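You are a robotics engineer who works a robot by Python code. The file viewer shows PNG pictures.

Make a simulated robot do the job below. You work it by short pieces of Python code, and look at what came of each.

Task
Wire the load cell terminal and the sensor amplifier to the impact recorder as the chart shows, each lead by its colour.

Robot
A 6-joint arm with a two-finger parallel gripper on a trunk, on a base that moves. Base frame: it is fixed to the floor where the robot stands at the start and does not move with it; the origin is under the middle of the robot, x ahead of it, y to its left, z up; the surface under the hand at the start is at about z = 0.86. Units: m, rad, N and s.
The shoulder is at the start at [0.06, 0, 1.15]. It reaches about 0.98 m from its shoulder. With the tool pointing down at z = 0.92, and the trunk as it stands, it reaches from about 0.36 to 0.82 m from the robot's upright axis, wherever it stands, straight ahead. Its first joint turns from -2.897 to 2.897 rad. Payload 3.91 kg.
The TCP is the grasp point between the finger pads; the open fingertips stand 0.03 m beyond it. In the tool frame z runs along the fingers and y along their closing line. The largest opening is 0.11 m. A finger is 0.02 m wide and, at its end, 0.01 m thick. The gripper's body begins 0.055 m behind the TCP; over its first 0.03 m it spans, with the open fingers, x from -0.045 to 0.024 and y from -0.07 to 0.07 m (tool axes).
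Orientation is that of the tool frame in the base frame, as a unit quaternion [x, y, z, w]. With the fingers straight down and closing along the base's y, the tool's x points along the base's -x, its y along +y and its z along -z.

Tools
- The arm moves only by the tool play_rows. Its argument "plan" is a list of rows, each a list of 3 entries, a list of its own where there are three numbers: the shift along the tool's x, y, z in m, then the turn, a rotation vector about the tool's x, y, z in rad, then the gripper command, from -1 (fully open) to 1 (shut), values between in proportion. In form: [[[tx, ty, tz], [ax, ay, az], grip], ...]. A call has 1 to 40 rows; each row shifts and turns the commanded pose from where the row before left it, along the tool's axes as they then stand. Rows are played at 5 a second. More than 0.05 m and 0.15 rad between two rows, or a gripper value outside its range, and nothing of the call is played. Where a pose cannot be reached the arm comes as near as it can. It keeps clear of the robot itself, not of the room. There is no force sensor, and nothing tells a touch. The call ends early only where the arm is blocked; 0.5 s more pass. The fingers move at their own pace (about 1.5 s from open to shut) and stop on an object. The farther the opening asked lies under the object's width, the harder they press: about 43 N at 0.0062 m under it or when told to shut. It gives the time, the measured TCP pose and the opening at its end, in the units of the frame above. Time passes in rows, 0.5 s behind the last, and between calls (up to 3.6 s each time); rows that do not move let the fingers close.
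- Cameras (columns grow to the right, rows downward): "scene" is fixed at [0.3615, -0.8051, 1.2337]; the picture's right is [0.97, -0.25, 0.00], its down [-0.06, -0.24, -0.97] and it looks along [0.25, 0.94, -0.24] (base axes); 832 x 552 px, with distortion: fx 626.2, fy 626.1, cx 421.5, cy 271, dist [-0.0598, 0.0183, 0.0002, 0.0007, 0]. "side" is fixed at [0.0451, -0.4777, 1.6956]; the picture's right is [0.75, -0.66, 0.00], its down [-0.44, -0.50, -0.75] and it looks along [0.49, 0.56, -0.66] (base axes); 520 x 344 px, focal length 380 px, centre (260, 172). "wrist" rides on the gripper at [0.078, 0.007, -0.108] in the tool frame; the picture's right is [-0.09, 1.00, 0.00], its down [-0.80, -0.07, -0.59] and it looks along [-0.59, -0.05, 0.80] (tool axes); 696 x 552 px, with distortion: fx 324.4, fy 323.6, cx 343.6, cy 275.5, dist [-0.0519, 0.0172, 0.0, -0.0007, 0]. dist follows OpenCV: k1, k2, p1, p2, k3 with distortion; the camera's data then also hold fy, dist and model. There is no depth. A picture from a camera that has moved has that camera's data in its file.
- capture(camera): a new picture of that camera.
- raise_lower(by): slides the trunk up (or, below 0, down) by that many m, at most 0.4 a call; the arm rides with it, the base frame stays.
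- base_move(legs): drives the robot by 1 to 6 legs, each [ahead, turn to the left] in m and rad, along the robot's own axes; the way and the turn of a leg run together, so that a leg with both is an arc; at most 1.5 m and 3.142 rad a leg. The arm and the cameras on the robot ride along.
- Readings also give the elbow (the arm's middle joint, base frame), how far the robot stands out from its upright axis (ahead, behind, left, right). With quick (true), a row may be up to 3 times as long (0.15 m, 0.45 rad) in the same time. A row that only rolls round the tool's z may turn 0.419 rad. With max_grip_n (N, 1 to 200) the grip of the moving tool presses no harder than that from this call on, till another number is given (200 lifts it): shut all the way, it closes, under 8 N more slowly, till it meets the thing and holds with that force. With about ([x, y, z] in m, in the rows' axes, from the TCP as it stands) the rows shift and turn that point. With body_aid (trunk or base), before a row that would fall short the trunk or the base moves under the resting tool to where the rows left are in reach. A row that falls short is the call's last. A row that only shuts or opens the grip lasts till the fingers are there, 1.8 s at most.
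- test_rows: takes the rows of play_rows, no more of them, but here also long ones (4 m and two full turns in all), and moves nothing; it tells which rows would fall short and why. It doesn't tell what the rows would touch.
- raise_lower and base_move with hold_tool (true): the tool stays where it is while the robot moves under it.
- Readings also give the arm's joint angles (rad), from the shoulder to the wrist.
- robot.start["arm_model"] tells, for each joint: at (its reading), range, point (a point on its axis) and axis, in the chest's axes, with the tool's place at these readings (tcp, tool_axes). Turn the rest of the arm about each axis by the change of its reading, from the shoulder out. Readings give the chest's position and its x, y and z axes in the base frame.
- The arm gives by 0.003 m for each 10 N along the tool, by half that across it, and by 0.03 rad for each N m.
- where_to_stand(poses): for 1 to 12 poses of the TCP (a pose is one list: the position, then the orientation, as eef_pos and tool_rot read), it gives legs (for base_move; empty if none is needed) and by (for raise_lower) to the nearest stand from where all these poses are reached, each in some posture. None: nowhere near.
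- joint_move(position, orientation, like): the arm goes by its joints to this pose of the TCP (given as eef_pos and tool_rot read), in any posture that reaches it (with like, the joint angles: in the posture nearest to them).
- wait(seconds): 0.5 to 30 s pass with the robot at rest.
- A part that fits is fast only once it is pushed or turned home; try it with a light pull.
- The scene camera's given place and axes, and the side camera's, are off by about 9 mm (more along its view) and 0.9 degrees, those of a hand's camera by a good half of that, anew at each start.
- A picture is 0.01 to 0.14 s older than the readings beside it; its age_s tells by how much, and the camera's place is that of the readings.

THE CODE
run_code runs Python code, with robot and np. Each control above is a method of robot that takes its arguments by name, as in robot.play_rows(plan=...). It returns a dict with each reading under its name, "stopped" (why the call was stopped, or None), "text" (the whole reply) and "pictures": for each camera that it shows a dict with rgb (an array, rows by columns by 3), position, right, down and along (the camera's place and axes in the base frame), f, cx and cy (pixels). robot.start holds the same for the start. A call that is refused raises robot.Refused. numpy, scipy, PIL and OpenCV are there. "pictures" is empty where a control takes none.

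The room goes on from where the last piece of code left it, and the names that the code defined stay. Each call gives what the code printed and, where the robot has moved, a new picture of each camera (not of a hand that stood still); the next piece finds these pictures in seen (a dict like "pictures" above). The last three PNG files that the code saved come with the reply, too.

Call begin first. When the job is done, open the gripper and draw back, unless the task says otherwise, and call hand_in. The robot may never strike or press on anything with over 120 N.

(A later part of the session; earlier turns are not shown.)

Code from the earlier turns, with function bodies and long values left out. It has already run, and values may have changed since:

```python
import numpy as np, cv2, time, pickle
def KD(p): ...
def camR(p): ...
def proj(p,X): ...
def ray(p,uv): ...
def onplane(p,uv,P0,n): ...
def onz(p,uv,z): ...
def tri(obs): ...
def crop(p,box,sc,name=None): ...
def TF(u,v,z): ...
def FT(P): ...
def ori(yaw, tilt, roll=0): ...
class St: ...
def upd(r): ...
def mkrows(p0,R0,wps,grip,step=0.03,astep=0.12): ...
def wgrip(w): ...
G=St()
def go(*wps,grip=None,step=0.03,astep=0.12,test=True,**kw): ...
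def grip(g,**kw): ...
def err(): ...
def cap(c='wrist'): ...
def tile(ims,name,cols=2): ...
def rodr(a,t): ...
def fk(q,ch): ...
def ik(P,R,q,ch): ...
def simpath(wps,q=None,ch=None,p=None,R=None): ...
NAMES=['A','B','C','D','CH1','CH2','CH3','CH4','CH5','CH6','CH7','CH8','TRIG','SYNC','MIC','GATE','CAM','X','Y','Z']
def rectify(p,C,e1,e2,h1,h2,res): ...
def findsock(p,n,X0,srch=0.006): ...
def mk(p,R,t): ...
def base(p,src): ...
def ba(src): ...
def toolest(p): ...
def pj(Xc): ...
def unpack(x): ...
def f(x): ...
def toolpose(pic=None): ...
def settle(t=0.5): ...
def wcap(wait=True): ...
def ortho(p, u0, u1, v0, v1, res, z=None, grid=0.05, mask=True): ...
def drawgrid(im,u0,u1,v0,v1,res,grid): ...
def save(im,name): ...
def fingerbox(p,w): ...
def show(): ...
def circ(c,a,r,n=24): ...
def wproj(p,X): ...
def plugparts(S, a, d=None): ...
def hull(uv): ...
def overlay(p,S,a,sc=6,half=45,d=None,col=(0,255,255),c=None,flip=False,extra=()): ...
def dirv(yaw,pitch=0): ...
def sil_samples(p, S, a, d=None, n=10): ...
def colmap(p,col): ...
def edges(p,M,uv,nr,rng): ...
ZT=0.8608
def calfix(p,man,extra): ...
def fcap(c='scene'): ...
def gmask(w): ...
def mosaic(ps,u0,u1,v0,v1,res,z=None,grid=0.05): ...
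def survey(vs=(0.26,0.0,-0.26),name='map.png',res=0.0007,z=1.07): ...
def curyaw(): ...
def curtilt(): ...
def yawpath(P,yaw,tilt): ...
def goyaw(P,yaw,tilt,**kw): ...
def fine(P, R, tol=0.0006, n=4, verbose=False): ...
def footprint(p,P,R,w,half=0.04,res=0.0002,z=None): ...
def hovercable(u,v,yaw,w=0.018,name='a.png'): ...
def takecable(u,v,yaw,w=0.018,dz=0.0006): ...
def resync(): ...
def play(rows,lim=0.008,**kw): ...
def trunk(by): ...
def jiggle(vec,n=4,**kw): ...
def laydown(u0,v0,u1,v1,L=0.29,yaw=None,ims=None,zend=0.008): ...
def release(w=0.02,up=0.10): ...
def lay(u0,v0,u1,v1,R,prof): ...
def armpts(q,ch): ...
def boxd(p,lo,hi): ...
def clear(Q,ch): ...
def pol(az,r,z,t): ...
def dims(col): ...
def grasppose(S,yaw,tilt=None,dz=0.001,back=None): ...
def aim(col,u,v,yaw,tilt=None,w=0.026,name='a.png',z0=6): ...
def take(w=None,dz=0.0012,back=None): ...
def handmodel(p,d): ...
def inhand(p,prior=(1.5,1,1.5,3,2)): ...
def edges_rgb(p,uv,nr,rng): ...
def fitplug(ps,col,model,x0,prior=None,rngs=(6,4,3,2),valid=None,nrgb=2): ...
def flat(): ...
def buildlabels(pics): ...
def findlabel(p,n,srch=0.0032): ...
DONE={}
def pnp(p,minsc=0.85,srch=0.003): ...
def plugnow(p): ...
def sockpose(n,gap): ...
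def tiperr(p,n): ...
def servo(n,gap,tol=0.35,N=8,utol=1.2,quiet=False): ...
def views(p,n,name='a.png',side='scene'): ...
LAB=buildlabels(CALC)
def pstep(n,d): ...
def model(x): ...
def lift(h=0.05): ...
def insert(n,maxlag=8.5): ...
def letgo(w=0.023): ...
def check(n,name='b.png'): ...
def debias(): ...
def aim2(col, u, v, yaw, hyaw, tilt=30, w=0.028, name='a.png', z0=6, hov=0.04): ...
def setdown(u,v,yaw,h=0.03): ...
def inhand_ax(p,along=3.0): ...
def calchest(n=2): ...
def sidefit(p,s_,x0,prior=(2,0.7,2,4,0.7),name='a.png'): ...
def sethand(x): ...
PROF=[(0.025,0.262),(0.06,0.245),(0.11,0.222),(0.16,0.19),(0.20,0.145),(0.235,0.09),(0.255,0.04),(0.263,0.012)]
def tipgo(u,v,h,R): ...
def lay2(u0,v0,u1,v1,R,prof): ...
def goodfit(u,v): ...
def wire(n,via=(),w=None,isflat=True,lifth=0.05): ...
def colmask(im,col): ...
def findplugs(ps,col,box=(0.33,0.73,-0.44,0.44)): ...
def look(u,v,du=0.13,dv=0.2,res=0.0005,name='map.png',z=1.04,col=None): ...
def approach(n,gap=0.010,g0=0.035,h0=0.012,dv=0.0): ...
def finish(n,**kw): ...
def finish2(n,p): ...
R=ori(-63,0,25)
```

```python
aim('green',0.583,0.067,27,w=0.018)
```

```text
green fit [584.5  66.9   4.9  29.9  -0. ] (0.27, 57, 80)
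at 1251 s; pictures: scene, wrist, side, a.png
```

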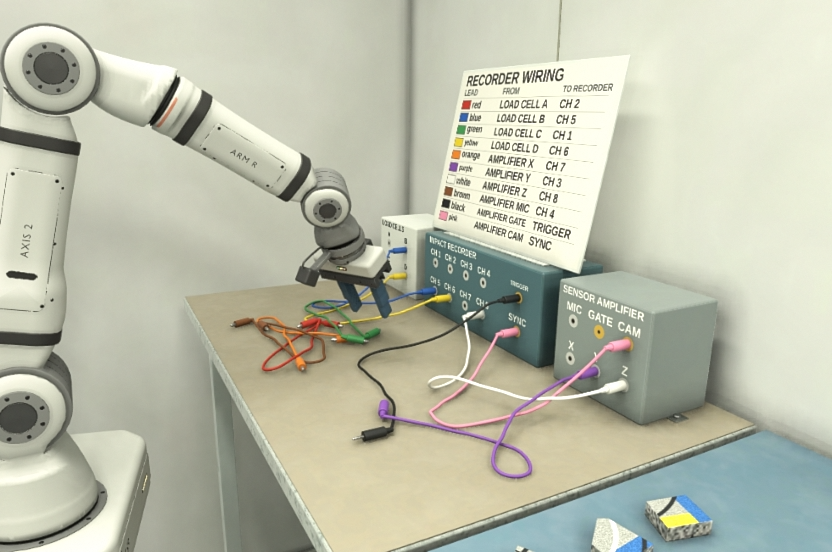

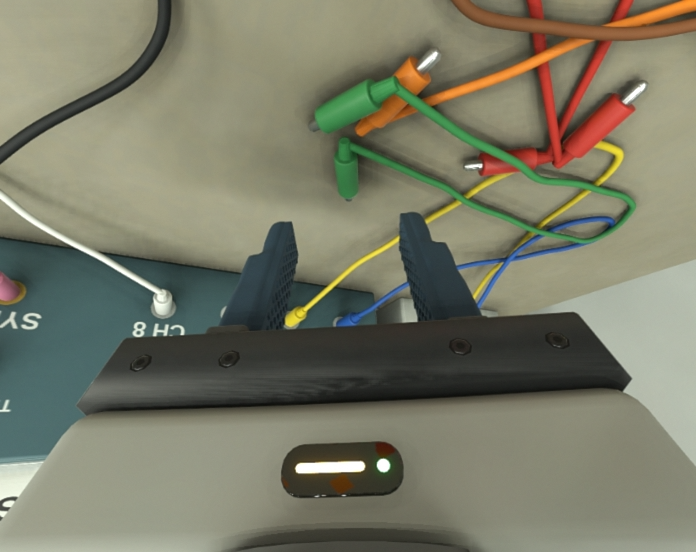

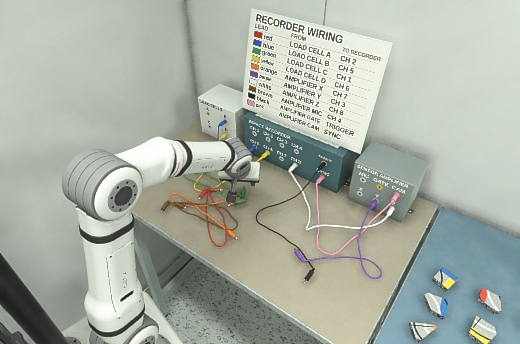

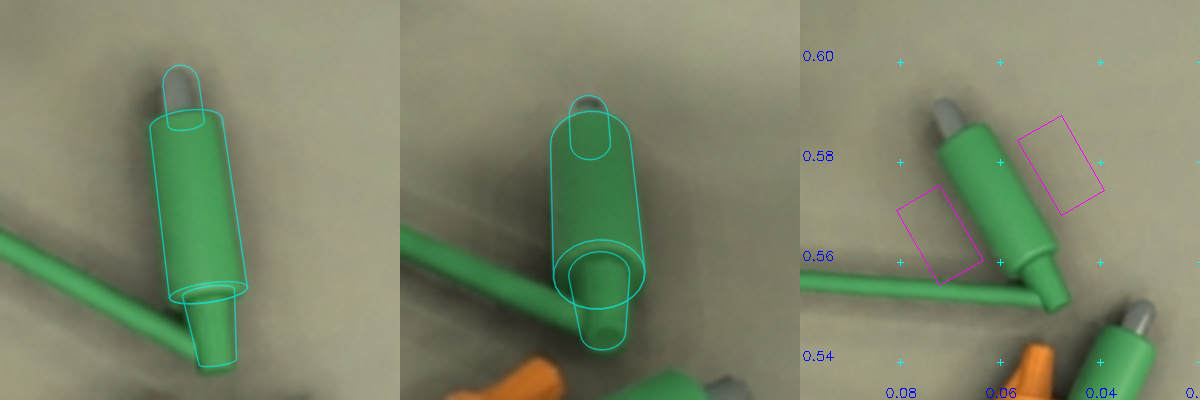

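```python
flat();take(w=0.017,back=0.0215);p=lift(0.06);t=G.t
save(overlay(p,*plugnow(p),sc=6,half=35,d=t['d'],flip=True),'a.png')
for u,v,z,y in [(0.55,0.2,1.03,15),(0.61,0.345,1.0,0)]: goyaw(TF(u,v,z),y,30,step=0.018,astep=0.1)
p=approach('C')
```

```text
flat [583.9  66.7   6.   30.2] (0.31, 56, 80)
pos err [ 0.4 -0.5 -0.1] width 0.011 in hand [-10.8   0.   36.6] 30.1
in hand loose [-10.5   0.1  36.9  30.3  -0.6] (0.25, 25, 40) tight [-10.5   0.2  36.8  30.1  -0.1] 0.011
loose [-10.3   0.3  36.7  30.4  -0.3] (0.27, 29, 40) change [ 0.2  0.2 -0.2  0.1  0.3] 0.011
servo C it 1 tip [-10.95   0.31   0.34] axis deg [-0.1 -0. ] marks 1 0.01
at 1271 s; pictures: scene, wrist, side, a.png
```

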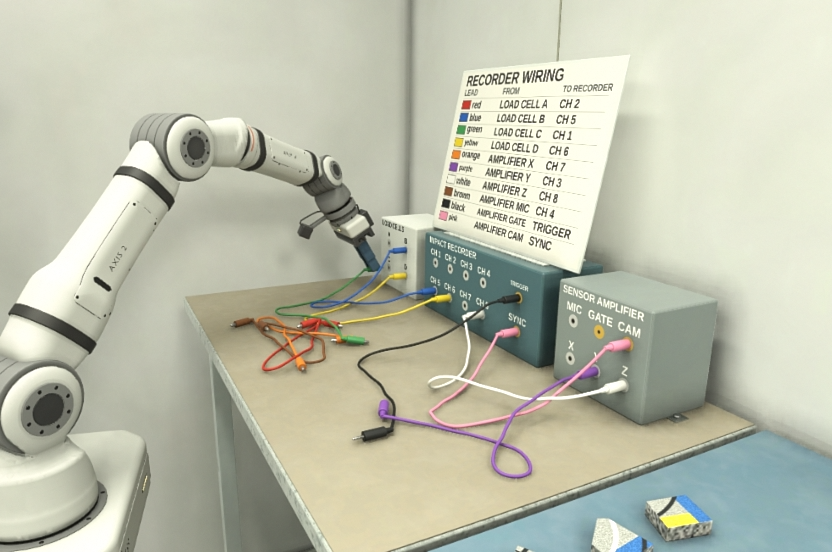

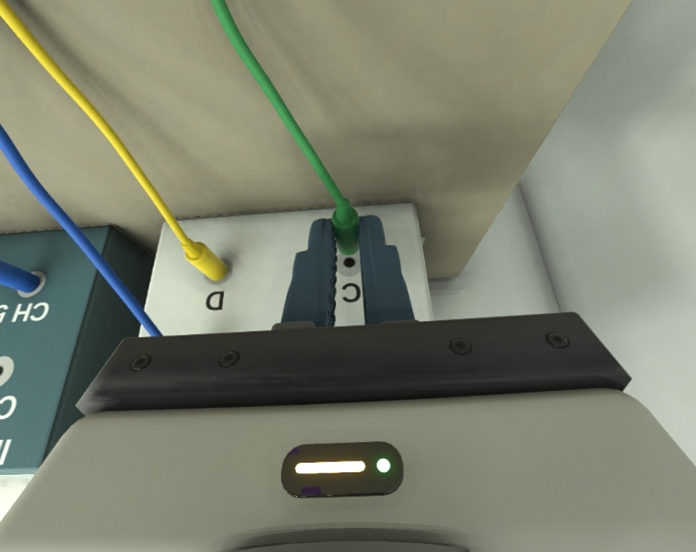

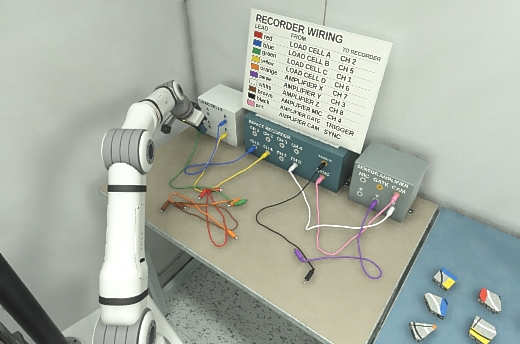

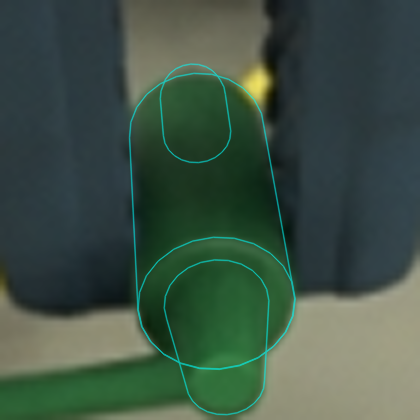

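```python
for n in 'ABCDXYZ':
    if n in LAB:
        C,hw,hh,T=LAB[n];k=10;LAB[n]=(C,hw-k*0.0004,hh-3*0.0004,T[3:-3,k:-k].copy())
p=servo('C',0.010,tol=0.6,N=3);print(p['used'],p['dx'],[n for n in NAMES if n not in LAB]);views(p,'C',side='side')
```

```text
servo C it 0 tip [-10.65   0.33  -0.02] axis deg [-0.1 -0. ] marks 2 0.02
['CL', 'DL'] [-0.4399  0.0375 -0.3642  0.1231  0.1646 -0.1527] ['MIC']
at 1271 s; pictures: scene, wrist, side, a.png
```

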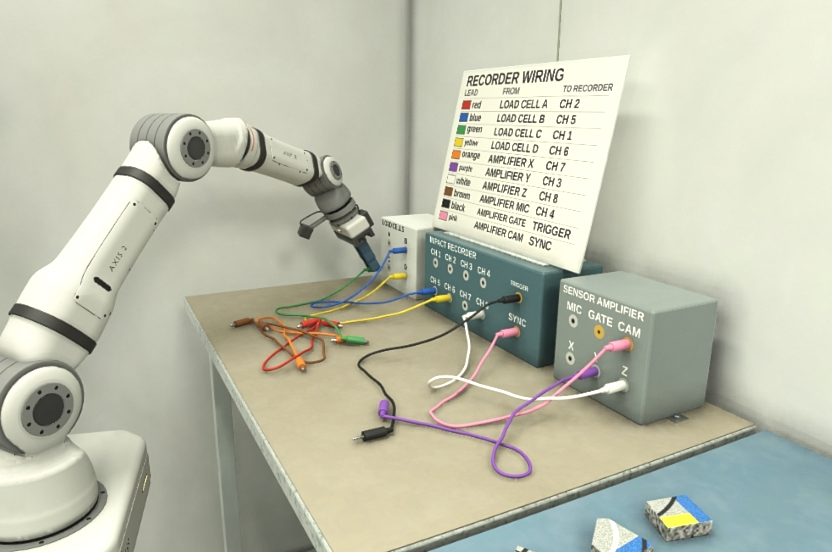

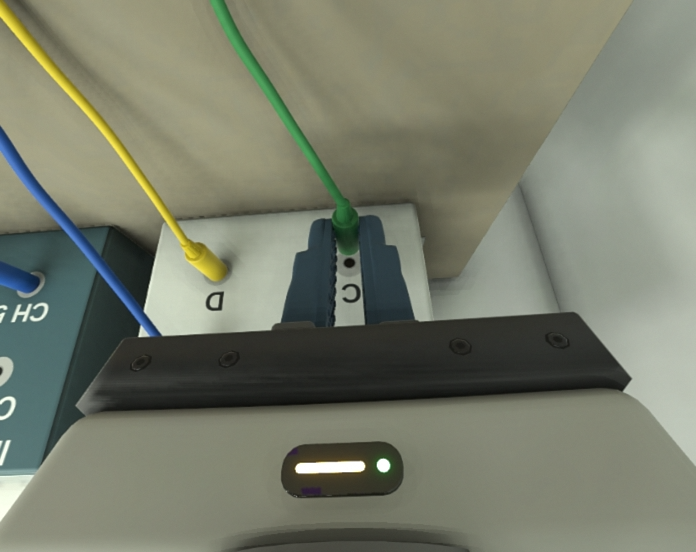

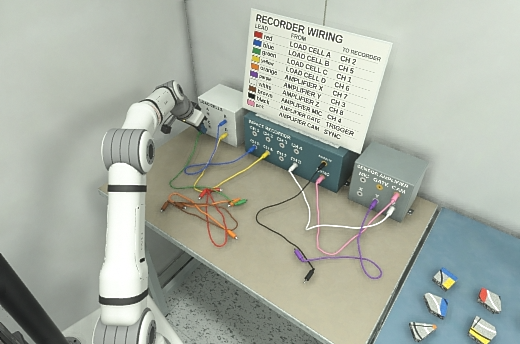

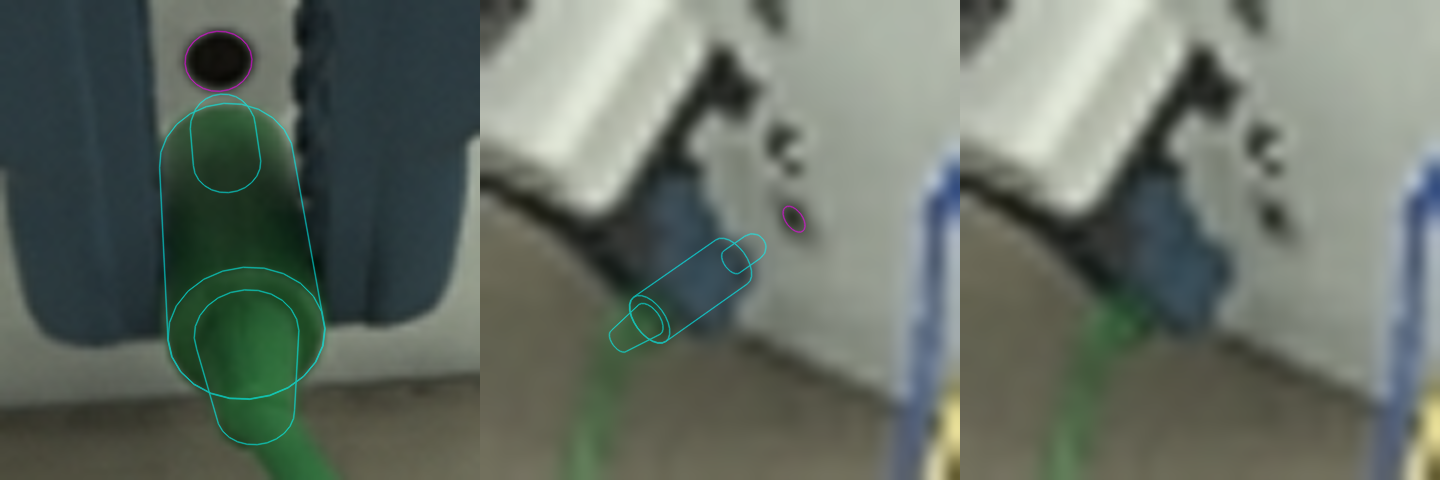

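```python
finish2('C',p)
r=look(0.52,0.08,du=0.1,dv=0.15,col='green')
```

```text
servo C it 0 tip [-2.55 -0.23 -0.06] axis deg [-0.2 -0.1] marks 2 0.02
lateral [-0.3 -0.6] loose [-0.2  0.1 -0.7 -1.7 -0. ]
depth/lag 1.0/-0.6 3.4/0.0 5.2/1.2 7.1/2.4 7.2/3.8 10.1/2.4 11.2/2.7 11.1/4.3 11.2/5.8 11.1/0.1 11.1/-1.9 11.2/3.0 11.1/0.1 held True
check C green [ 0.3  0.   0.  -0.2  0.2] (0.07, 35, 40) 2
green [(0.5442, 0.0316, -17.5, 1388.0)]
at 1289 s; pictures: scene, wrist, side, b.png, map.png
```

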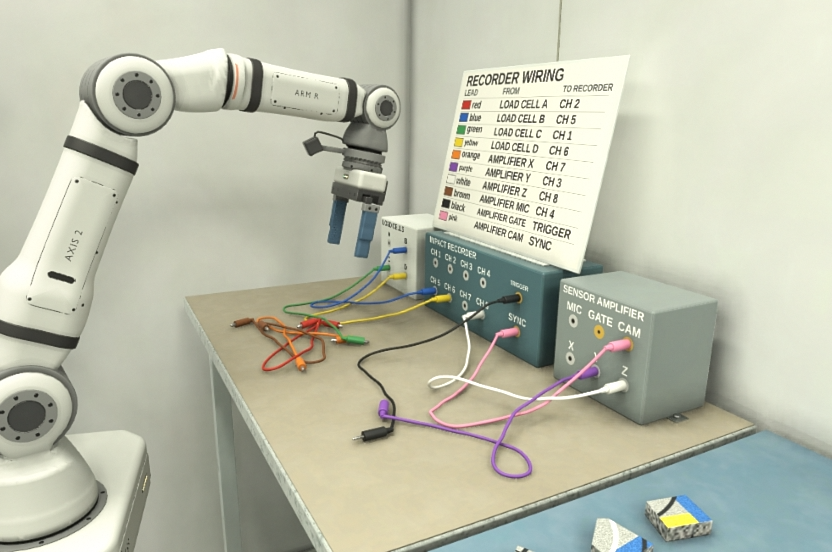

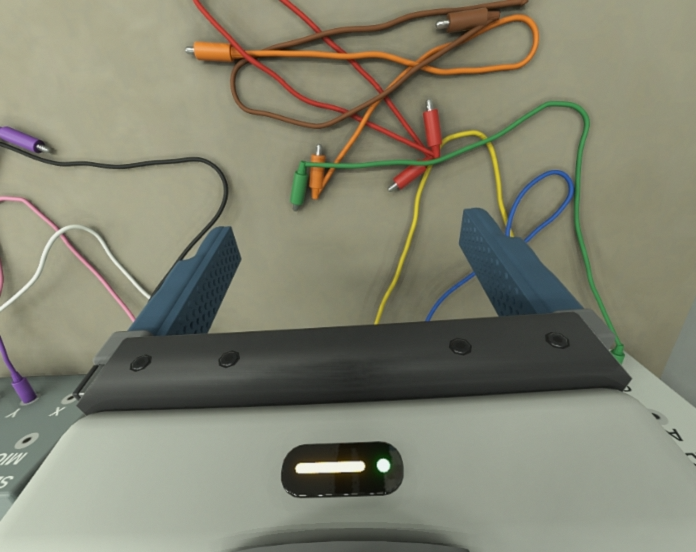

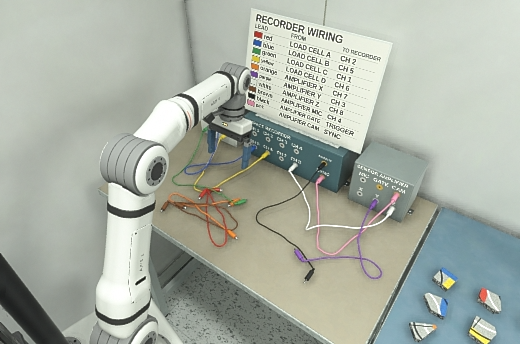

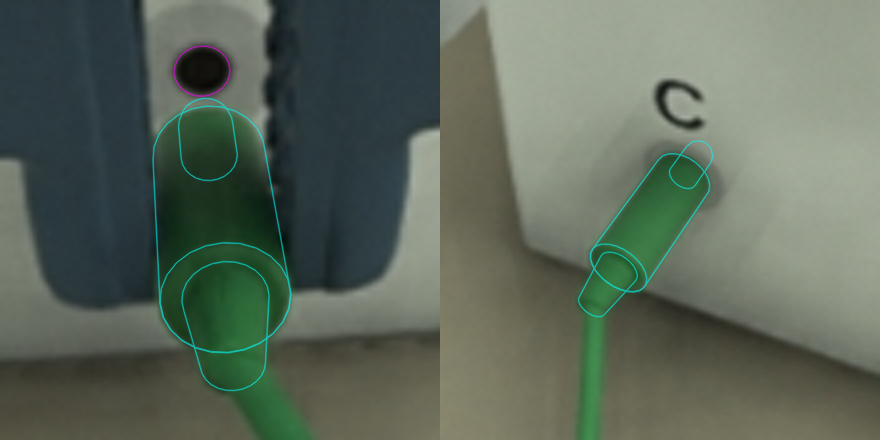

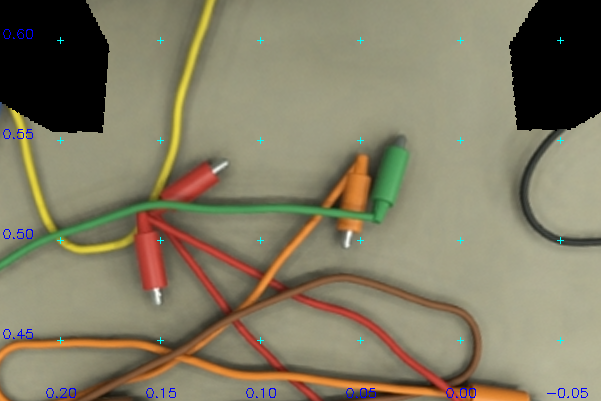

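```python
hovercable(0.514,0.098,90,name=None)
takecable(0.514,0.098,90,w=0.022,dz=0.004)
go((TF(0.516,0.098,ZT+0.075),ori(90,0)),(TF(0.585,0.092,ZT+0.07),ori(90,0)),(TF(0.585,0.092,ZT+0.038),ori(90,0)),step=0.01);settle();release(0.018)
r=look(0.58,0.05,du=0.09,dv=0.12,col='green')
```

```text
pos err [ 0.4  0.1 -0.3]
width 0.0021
green [(0.5522, 0.0405, -179.3, 1285.0)]
at 1313 s; pictures: scene, wrist, side, map.png
```

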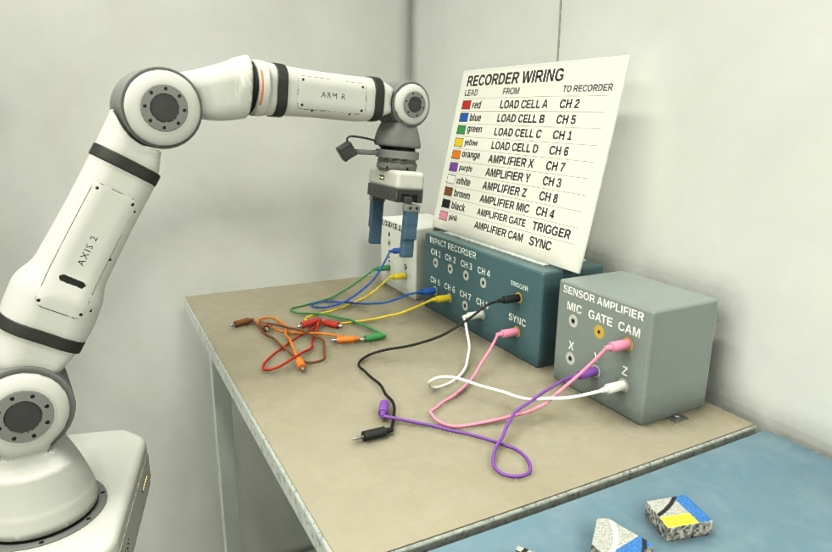

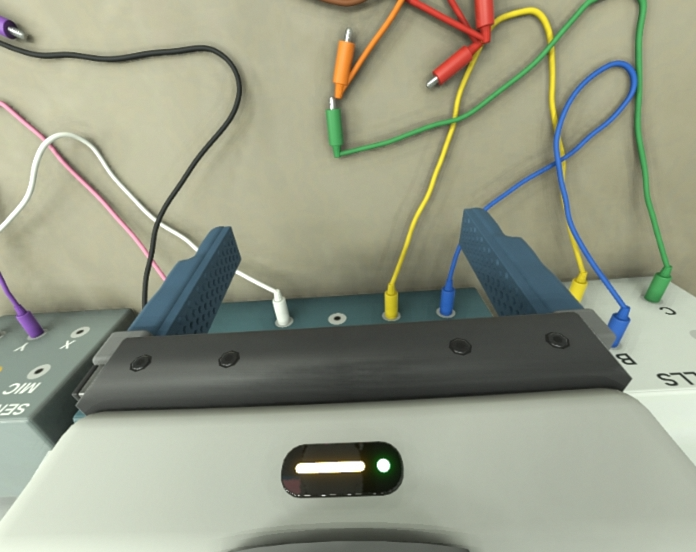

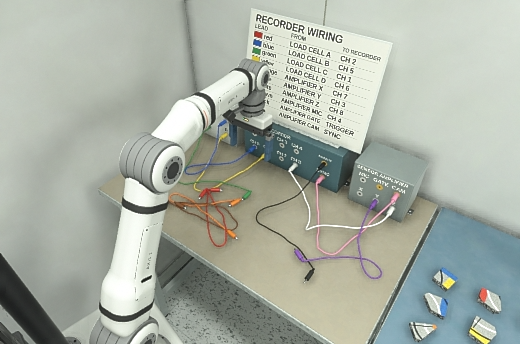

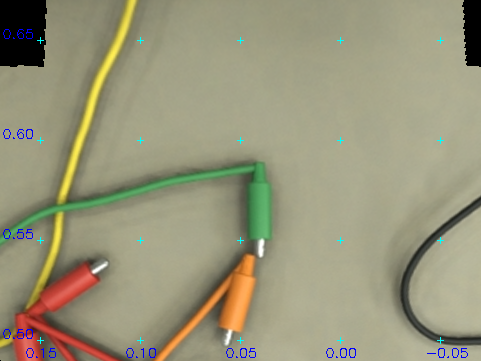

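```python
lib = r'''
def topgrab(u,v,hy,w=0.022,dz=0.0015):
    if G.cp[2]<0.97: go((np.r_[G.cp[:2],0.99],G.cR))
    goyaw(TF(u,v,max(G.cp[2],0.99)),hy,0,grip=wgrip(0.04));go((TF(u,v,ZT+0.065),ori(hy,0)))
    takecable(u,v,hy,w=w,dz=dz)
def topplace(u,v,hy,h=0.02,dz=0.0025):
    go((G.cp+[0,0,h],G.cR),step=0.01);goyaw(TF(u,v,G.cp[2]),hy,0,step=0.012,astep=0.1);go((TF(u,v,ZT+0.03+dz),G.cR),step=0.006);settle()
'''
open('lib23.py','w').write(lib); exec(lib)
topgrab(0.566,0.0405,0);topplace(0.60,0.035,120);release(0.022)
r=look(0.59,0.04,du=0.07,dv=0.1,col='green')
```

```text
pos err [-0.2 -0.7  0.4]
width 0.0108
green [(0.6105, 0.0238, -63.7, 1339.0)]
at 1342 s; pictures: scene, wrist, side, map.png
```

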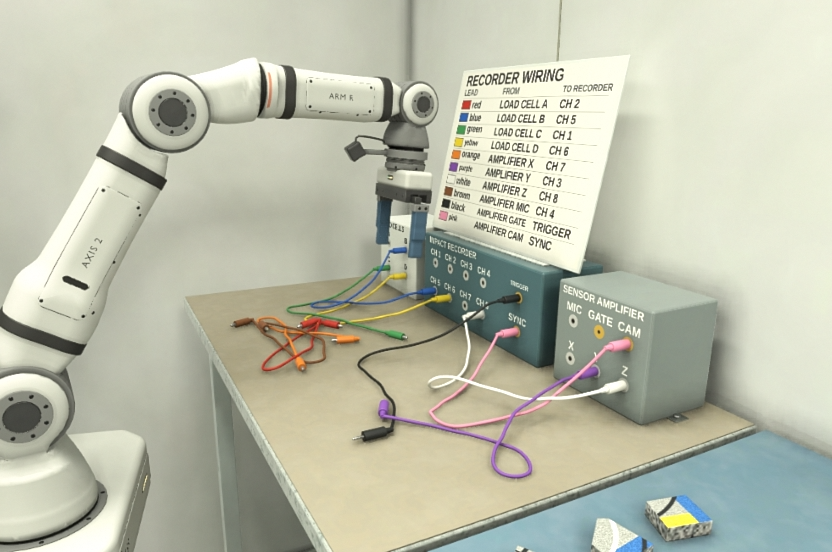

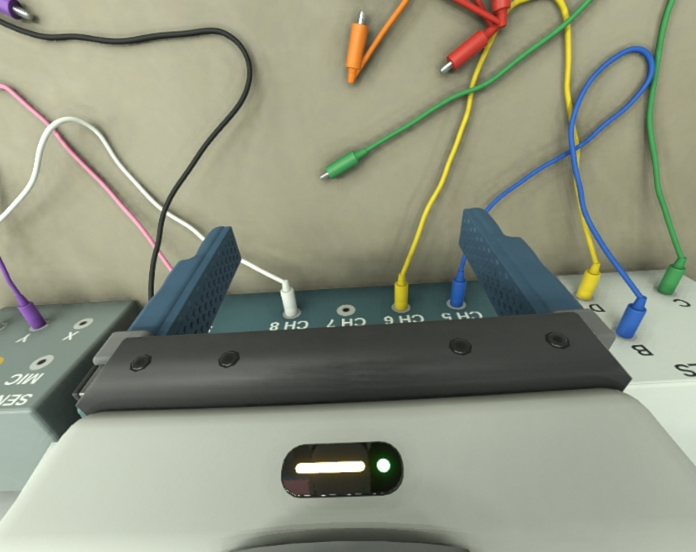

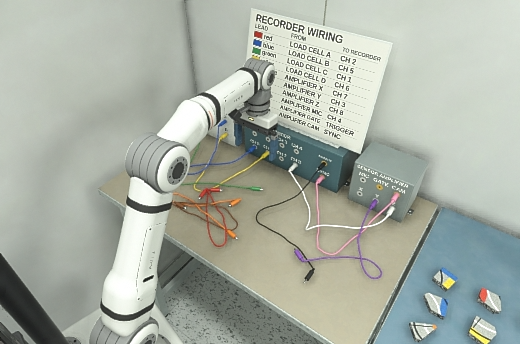

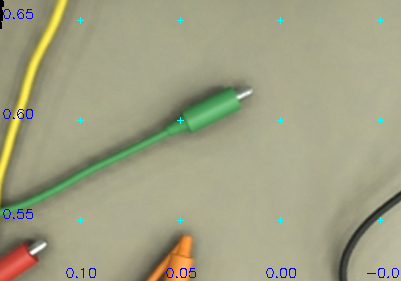

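```python
aim('green',*r[0][:3],name=None);goodfit(*r[0][:2])
wire('CH1',[(0.62,0.125,1.03,0)],lifth=0.08)
r=look(0.46,0.11,du=0.12,dv=0.18,res=0.0004,z=1.03)
```

```text
green fit [612.1  22.    5.4 -63.    2.4] (0.31, 57, 80)
flat [611.8  22.7   6.  -62.9] (0.32, 55, 80)
pos err [0.4 0.8 0.4] width 0.011 in hand [-11.    0.   37.4] 30.1
in hand loose [-11.2   0.1  37.1  29.8  -0.8] (0.16, 25, 40) tight [-11.1   0.2  37.2  30.1  -0.2] 0.011
loose [-11.    0.2  37.   29.6  -0.7] (0.41, 19, 40) change [ 0.1  0.2 -0.2 -0.1  0.1] 0.011
servo CH1 it 1 tip [-9.76  0.06  0.03] axis deg [ 0.2 -0.2] marks 13 0.09
servo CH1 it 4 tip [-2.    0.01  0.17] axis deg [ 0.2 -0.2] marks 12 0.09
lateral [-0.1 -0.5] loose [ 0.  -0.1 -0.2 -0.2  0.4]
depth/lag 1.9/-0.9 3.1/0.9 4.5/2.5 5.6/2.9 6.2/3.8 8.5/3.0 9.8/3.2 10.5/4.0 10.5/5.5 10.5/0.0 10.5/-2.0 10.6/3.0 10.5/0.0 held True
check CH1 green [ 0.3  0.   0.  -0.2 -0.5] (0.12, 34, 40) 12
at 1388 s; pictures: scene, wrist, side, b.png, map.png
```

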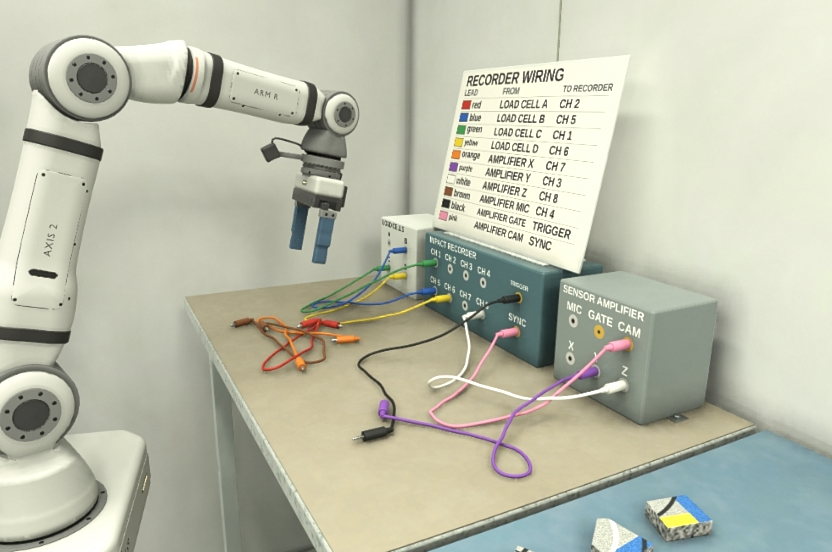

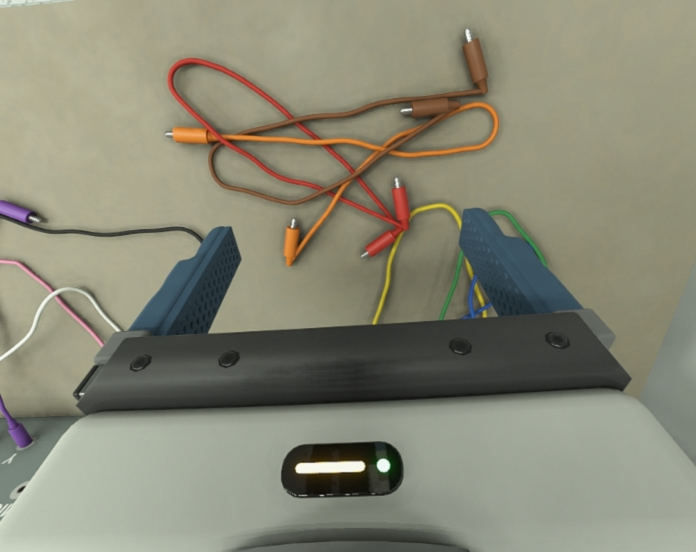

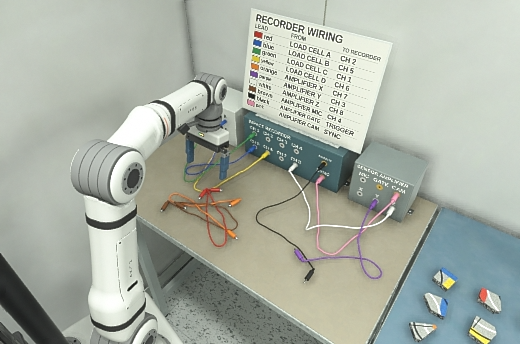

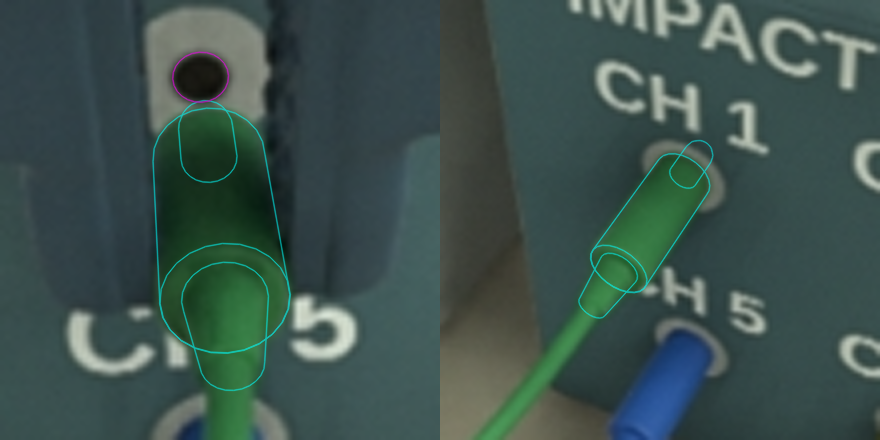

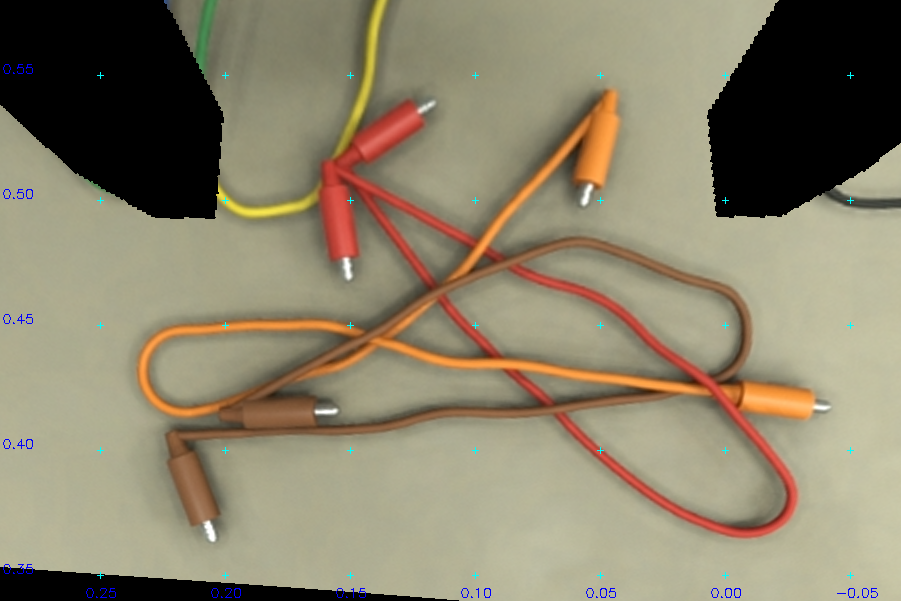

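```python
hovercable(0.433,0.232,0,w=0.016,name='b.png')
takecable(0.433,0.232,0,w=0.016,dz=0.001)
R=G.cR;ims=[]
go((TF(0.435,0.26,ZT+0.045),R),(TF(0.45,0.31,ZT+0.07),R),step=0.01);settle();ims.append(crop(cap('side'),(140,140,300,270),4))
go((TF(0.48,0.31,ZT+0.18),R),(TF(0.49,0.27,ZT+0.27),R),step=0.012);settle();ims.append(crop(cap('side'),(140,140,300,270),4));print(G.w)
tile(ims,'a.png')
```

```text
pos err [ 0.2  0.5 -1.1]
width 0.0032
0.0019
at 1409 s; pictures: scene, wrist, side, b.png, a.png
```

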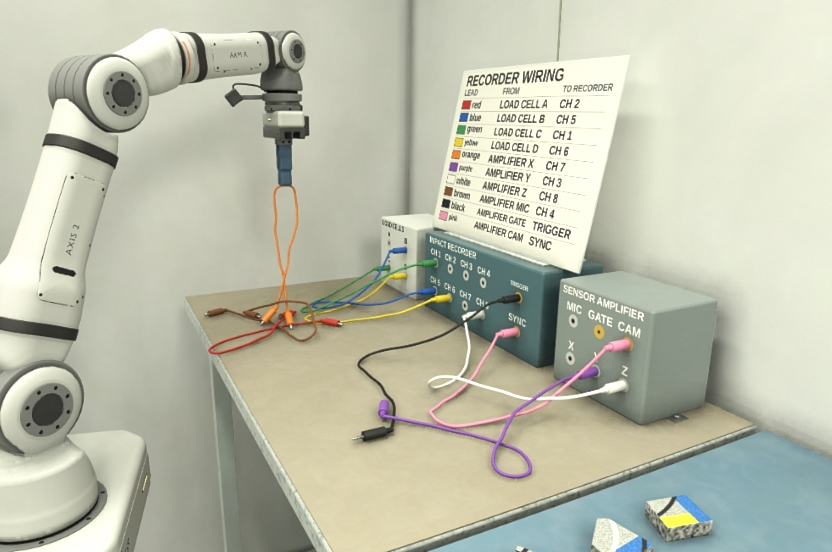

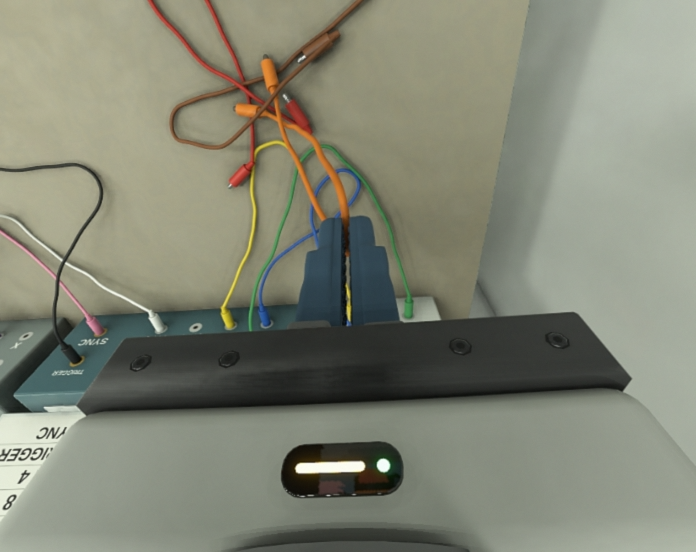

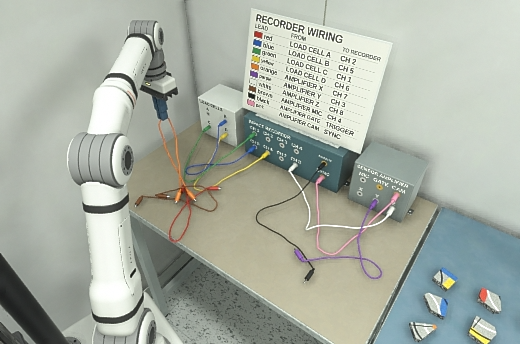

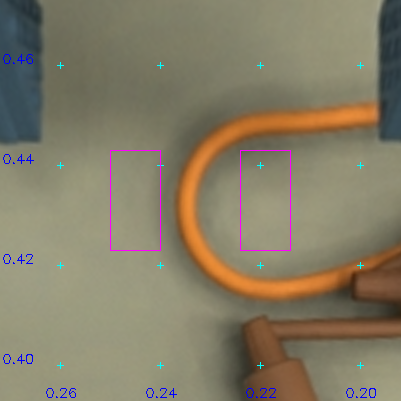

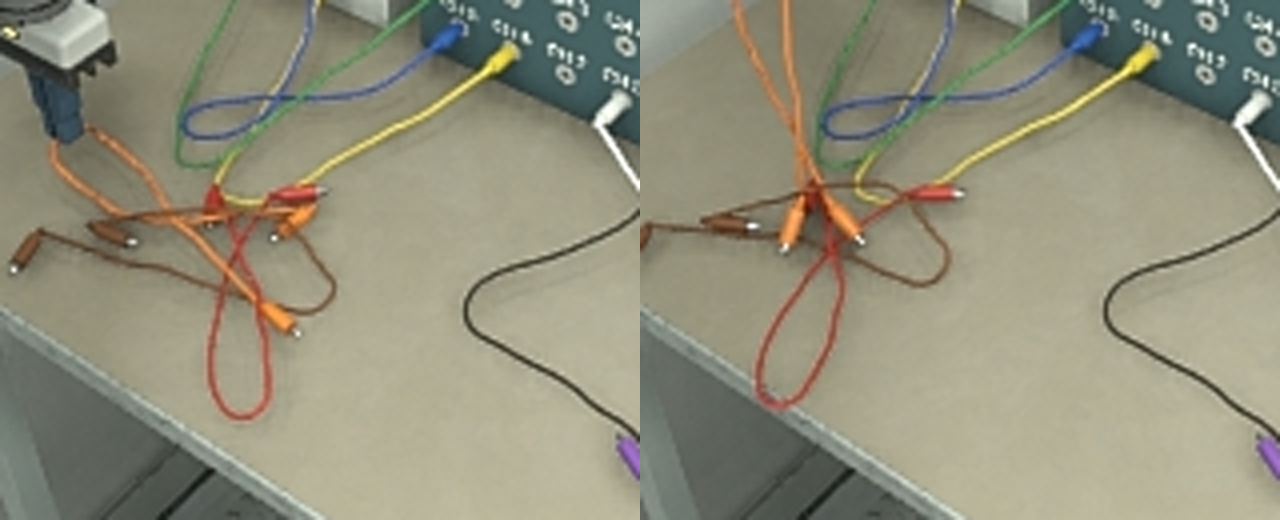

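```python
ims=[]
go((TF(0.52,0.22,ZT+0.30),R),step=0.008);settle();ims.append(crop(cap('side'),(120,140,280,270),4))
go((TF(0.52,0.18,ZT+0.34),R),step=0.008);settle();ims.append(crop(cap('side'),(120,140,280,270),4));print(G.w)
tile(ims,'a.png')
```

```text
0.0001
at 1414 s; pictures: scene, wrist, side, a.png
```

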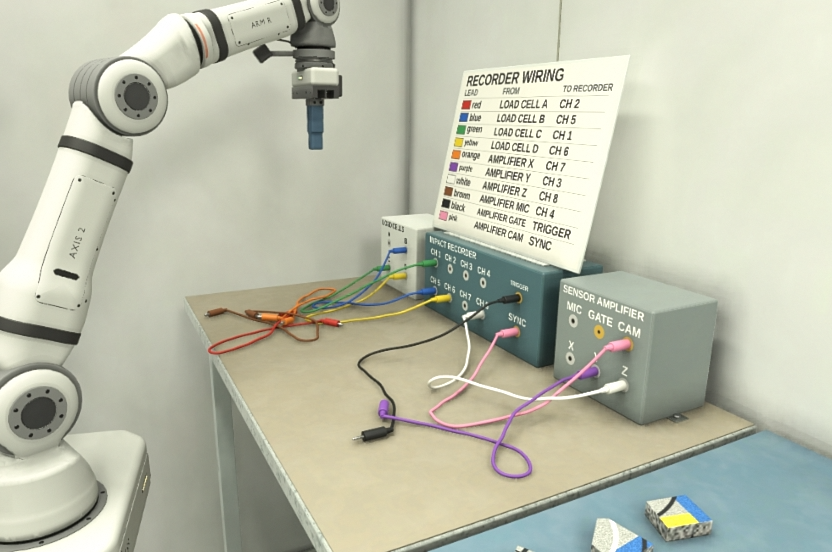

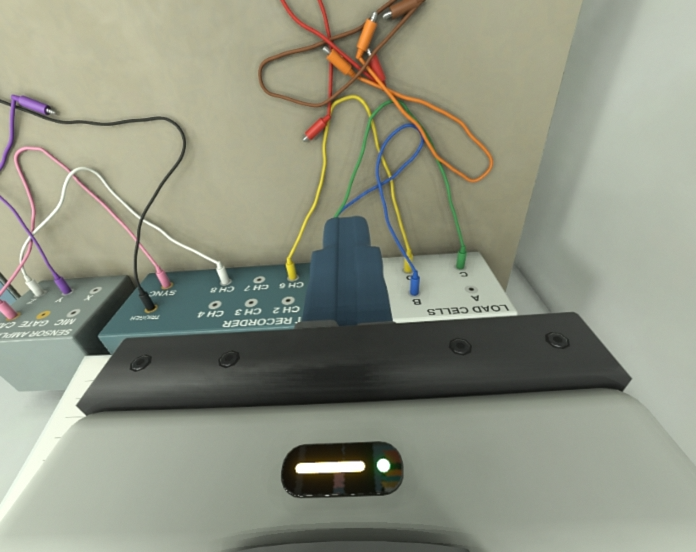

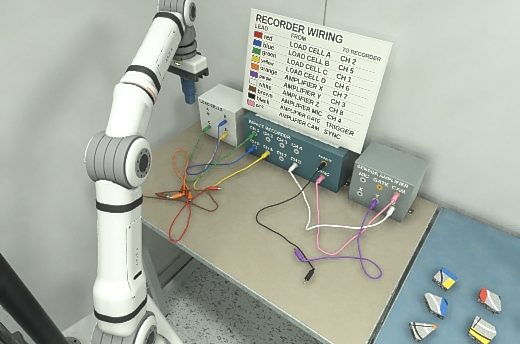

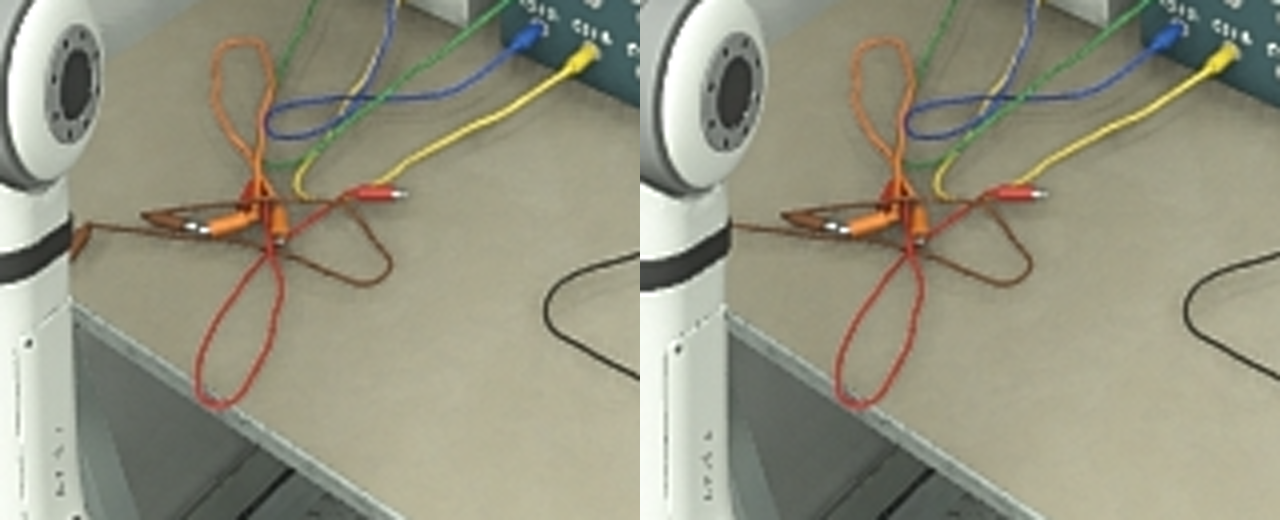

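```python
import inspect
r=survey(vs=(0.24,0.02),res=0.0006)
print(r if not isinstance(r,np.ndarray) else r.shape)
print(DONE)
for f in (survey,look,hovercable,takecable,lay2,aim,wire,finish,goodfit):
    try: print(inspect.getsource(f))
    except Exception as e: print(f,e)
```

```text
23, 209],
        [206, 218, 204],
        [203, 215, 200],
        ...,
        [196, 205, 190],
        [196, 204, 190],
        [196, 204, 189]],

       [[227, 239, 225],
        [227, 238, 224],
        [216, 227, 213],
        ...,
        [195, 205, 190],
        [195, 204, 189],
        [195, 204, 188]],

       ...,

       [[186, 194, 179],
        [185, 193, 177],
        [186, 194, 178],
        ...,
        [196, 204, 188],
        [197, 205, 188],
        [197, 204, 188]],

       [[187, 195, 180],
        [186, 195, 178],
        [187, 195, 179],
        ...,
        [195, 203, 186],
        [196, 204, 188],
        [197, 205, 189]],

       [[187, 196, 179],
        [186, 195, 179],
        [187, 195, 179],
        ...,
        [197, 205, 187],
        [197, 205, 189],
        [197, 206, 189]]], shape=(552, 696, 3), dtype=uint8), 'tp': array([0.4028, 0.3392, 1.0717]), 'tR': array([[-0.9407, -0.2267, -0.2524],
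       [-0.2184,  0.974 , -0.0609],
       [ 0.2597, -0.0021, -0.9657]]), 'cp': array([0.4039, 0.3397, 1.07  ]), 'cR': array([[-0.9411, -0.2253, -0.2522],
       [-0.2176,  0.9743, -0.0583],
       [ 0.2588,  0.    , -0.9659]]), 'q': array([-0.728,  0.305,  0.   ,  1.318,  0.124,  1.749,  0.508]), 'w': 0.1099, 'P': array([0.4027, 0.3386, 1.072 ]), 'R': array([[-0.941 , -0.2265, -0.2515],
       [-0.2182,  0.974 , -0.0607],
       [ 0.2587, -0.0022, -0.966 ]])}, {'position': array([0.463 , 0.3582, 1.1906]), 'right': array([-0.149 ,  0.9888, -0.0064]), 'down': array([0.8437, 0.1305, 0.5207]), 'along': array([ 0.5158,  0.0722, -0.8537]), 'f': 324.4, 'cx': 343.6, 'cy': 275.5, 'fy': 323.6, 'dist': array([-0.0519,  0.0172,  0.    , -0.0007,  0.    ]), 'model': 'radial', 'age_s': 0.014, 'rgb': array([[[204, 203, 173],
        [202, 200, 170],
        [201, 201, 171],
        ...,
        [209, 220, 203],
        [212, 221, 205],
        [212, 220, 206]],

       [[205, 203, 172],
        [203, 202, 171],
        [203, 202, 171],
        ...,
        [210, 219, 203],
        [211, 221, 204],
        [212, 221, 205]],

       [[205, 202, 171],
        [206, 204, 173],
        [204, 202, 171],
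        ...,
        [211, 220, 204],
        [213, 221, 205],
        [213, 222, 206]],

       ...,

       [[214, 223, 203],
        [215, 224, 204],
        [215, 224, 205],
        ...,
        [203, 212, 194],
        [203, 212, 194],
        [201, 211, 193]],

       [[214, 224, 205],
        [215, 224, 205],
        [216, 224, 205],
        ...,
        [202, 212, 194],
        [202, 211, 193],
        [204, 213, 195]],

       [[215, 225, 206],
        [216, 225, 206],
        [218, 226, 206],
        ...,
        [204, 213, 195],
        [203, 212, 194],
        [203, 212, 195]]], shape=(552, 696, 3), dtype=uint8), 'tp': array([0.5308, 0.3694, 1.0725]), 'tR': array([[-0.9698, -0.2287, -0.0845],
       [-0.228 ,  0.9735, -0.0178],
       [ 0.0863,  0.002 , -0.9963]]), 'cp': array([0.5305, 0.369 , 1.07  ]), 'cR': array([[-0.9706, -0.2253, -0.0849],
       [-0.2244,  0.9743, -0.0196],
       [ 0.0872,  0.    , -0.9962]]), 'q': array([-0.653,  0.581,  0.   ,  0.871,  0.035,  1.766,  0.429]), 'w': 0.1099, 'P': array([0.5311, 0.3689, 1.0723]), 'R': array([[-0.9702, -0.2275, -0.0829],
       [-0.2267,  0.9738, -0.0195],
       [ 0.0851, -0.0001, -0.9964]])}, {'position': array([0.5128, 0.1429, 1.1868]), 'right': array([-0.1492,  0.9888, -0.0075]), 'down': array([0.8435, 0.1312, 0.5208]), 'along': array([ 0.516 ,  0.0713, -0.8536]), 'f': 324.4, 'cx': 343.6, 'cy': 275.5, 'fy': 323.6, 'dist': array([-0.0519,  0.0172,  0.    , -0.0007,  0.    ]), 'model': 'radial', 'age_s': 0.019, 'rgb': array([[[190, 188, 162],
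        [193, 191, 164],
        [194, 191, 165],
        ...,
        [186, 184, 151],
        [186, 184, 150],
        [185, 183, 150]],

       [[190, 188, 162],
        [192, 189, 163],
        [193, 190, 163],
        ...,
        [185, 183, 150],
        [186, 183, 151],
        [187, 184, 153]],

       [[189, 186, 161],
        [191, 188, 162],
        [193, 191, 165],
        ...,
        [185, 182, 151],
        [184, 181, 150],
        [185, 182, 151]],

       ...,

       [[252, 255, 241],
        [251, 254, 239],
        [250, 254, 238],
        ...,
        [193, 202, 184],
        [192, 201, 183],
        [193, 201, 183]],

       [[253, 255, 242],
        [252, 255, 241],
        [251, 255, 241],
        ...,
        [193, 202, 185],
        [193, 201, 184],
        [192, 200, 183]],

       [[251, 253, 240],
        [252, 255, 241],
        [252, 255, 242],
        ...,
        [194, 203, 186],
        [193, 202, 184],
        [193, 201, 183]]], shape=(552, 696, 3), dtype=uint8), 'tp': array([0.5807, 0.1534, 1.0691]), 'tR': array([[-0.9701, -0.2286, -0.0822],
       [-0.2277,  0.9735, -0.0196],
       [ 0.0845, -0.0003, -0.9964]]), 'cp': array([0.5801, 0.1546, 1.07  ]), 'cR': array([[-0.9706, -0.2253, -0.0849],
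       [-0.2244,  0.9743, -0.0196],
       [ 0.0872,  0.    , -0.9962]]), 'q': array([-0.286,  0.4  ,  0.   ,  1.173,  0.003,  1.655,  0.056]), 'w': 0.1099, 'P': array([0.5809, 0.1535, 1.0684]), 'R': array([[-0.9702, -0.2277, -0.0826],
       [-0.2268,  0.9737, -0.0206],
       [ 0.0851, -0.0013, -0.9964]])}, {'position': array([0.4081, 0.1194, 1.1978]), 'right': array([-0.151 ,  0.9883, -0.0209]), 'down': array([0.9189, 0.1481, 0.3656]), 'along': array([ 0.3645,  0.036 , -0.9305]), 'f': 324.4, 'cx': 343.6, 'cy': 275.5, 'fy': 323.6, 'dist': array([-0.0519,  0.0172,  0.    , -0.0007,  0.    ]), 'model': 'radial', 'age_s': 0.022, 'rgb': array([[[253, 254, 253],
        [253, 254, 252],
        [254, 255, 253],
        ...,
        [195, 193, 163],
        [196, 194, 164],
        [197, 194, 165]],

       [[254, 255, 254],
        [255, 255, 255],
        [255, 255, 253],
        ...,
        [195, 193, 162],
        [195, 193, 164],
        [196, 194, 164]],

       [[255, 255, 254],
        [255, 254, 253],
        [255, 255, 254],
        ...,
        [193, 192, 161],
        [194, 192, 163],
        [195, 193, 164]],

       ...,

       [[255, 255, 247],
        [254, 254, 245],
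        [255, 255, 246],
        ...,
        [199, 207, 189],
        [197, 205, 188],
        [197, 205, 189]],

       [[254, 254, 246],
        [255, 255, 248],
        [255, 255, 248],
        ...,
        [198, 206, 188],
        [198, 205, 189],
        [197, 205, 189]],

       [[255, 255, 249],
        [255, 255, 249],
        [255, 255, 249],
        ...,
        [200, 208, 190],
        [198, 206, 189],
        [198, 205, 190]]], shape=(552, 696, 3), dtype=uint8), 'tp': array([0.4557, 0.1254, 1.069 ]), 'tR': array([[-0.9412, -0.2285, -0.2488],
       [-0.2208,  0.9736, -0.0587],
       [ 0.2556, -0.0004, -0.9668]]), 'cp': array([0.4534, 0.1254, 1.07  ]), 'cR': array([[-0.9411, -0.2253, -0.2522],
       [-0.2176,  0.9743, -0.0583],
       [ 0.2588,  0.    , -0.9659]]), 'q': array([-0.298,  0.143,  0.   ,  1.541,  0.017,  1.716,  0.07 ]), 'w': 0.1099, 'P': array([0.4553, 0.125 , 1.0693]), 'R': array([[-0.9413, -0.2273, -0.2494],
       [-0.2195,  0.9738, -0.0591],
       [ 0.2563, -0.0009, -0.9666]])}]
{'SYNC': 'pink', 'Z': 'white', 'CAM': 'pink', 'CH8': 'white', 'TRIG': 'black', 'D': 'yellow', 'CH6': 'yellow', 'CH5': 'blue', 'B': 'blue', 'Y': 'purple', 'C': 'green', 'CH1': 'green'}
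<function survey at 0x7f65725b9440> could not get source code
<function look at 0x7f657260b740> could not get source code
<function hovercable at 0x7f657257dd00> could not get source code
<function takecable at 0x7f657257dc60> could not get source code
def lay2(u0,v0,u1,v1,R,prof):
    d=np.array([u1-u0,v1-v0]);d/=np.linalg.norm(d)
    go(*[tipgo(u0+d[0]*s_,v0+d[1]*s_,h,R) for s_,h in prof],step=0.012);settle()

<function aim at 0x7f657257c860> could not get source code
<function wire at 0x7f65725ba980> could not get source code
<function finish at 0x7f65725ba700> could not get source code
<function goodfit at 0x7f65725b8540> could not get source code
at 1422 s; pictures: scene, wrist, side, map.png
```

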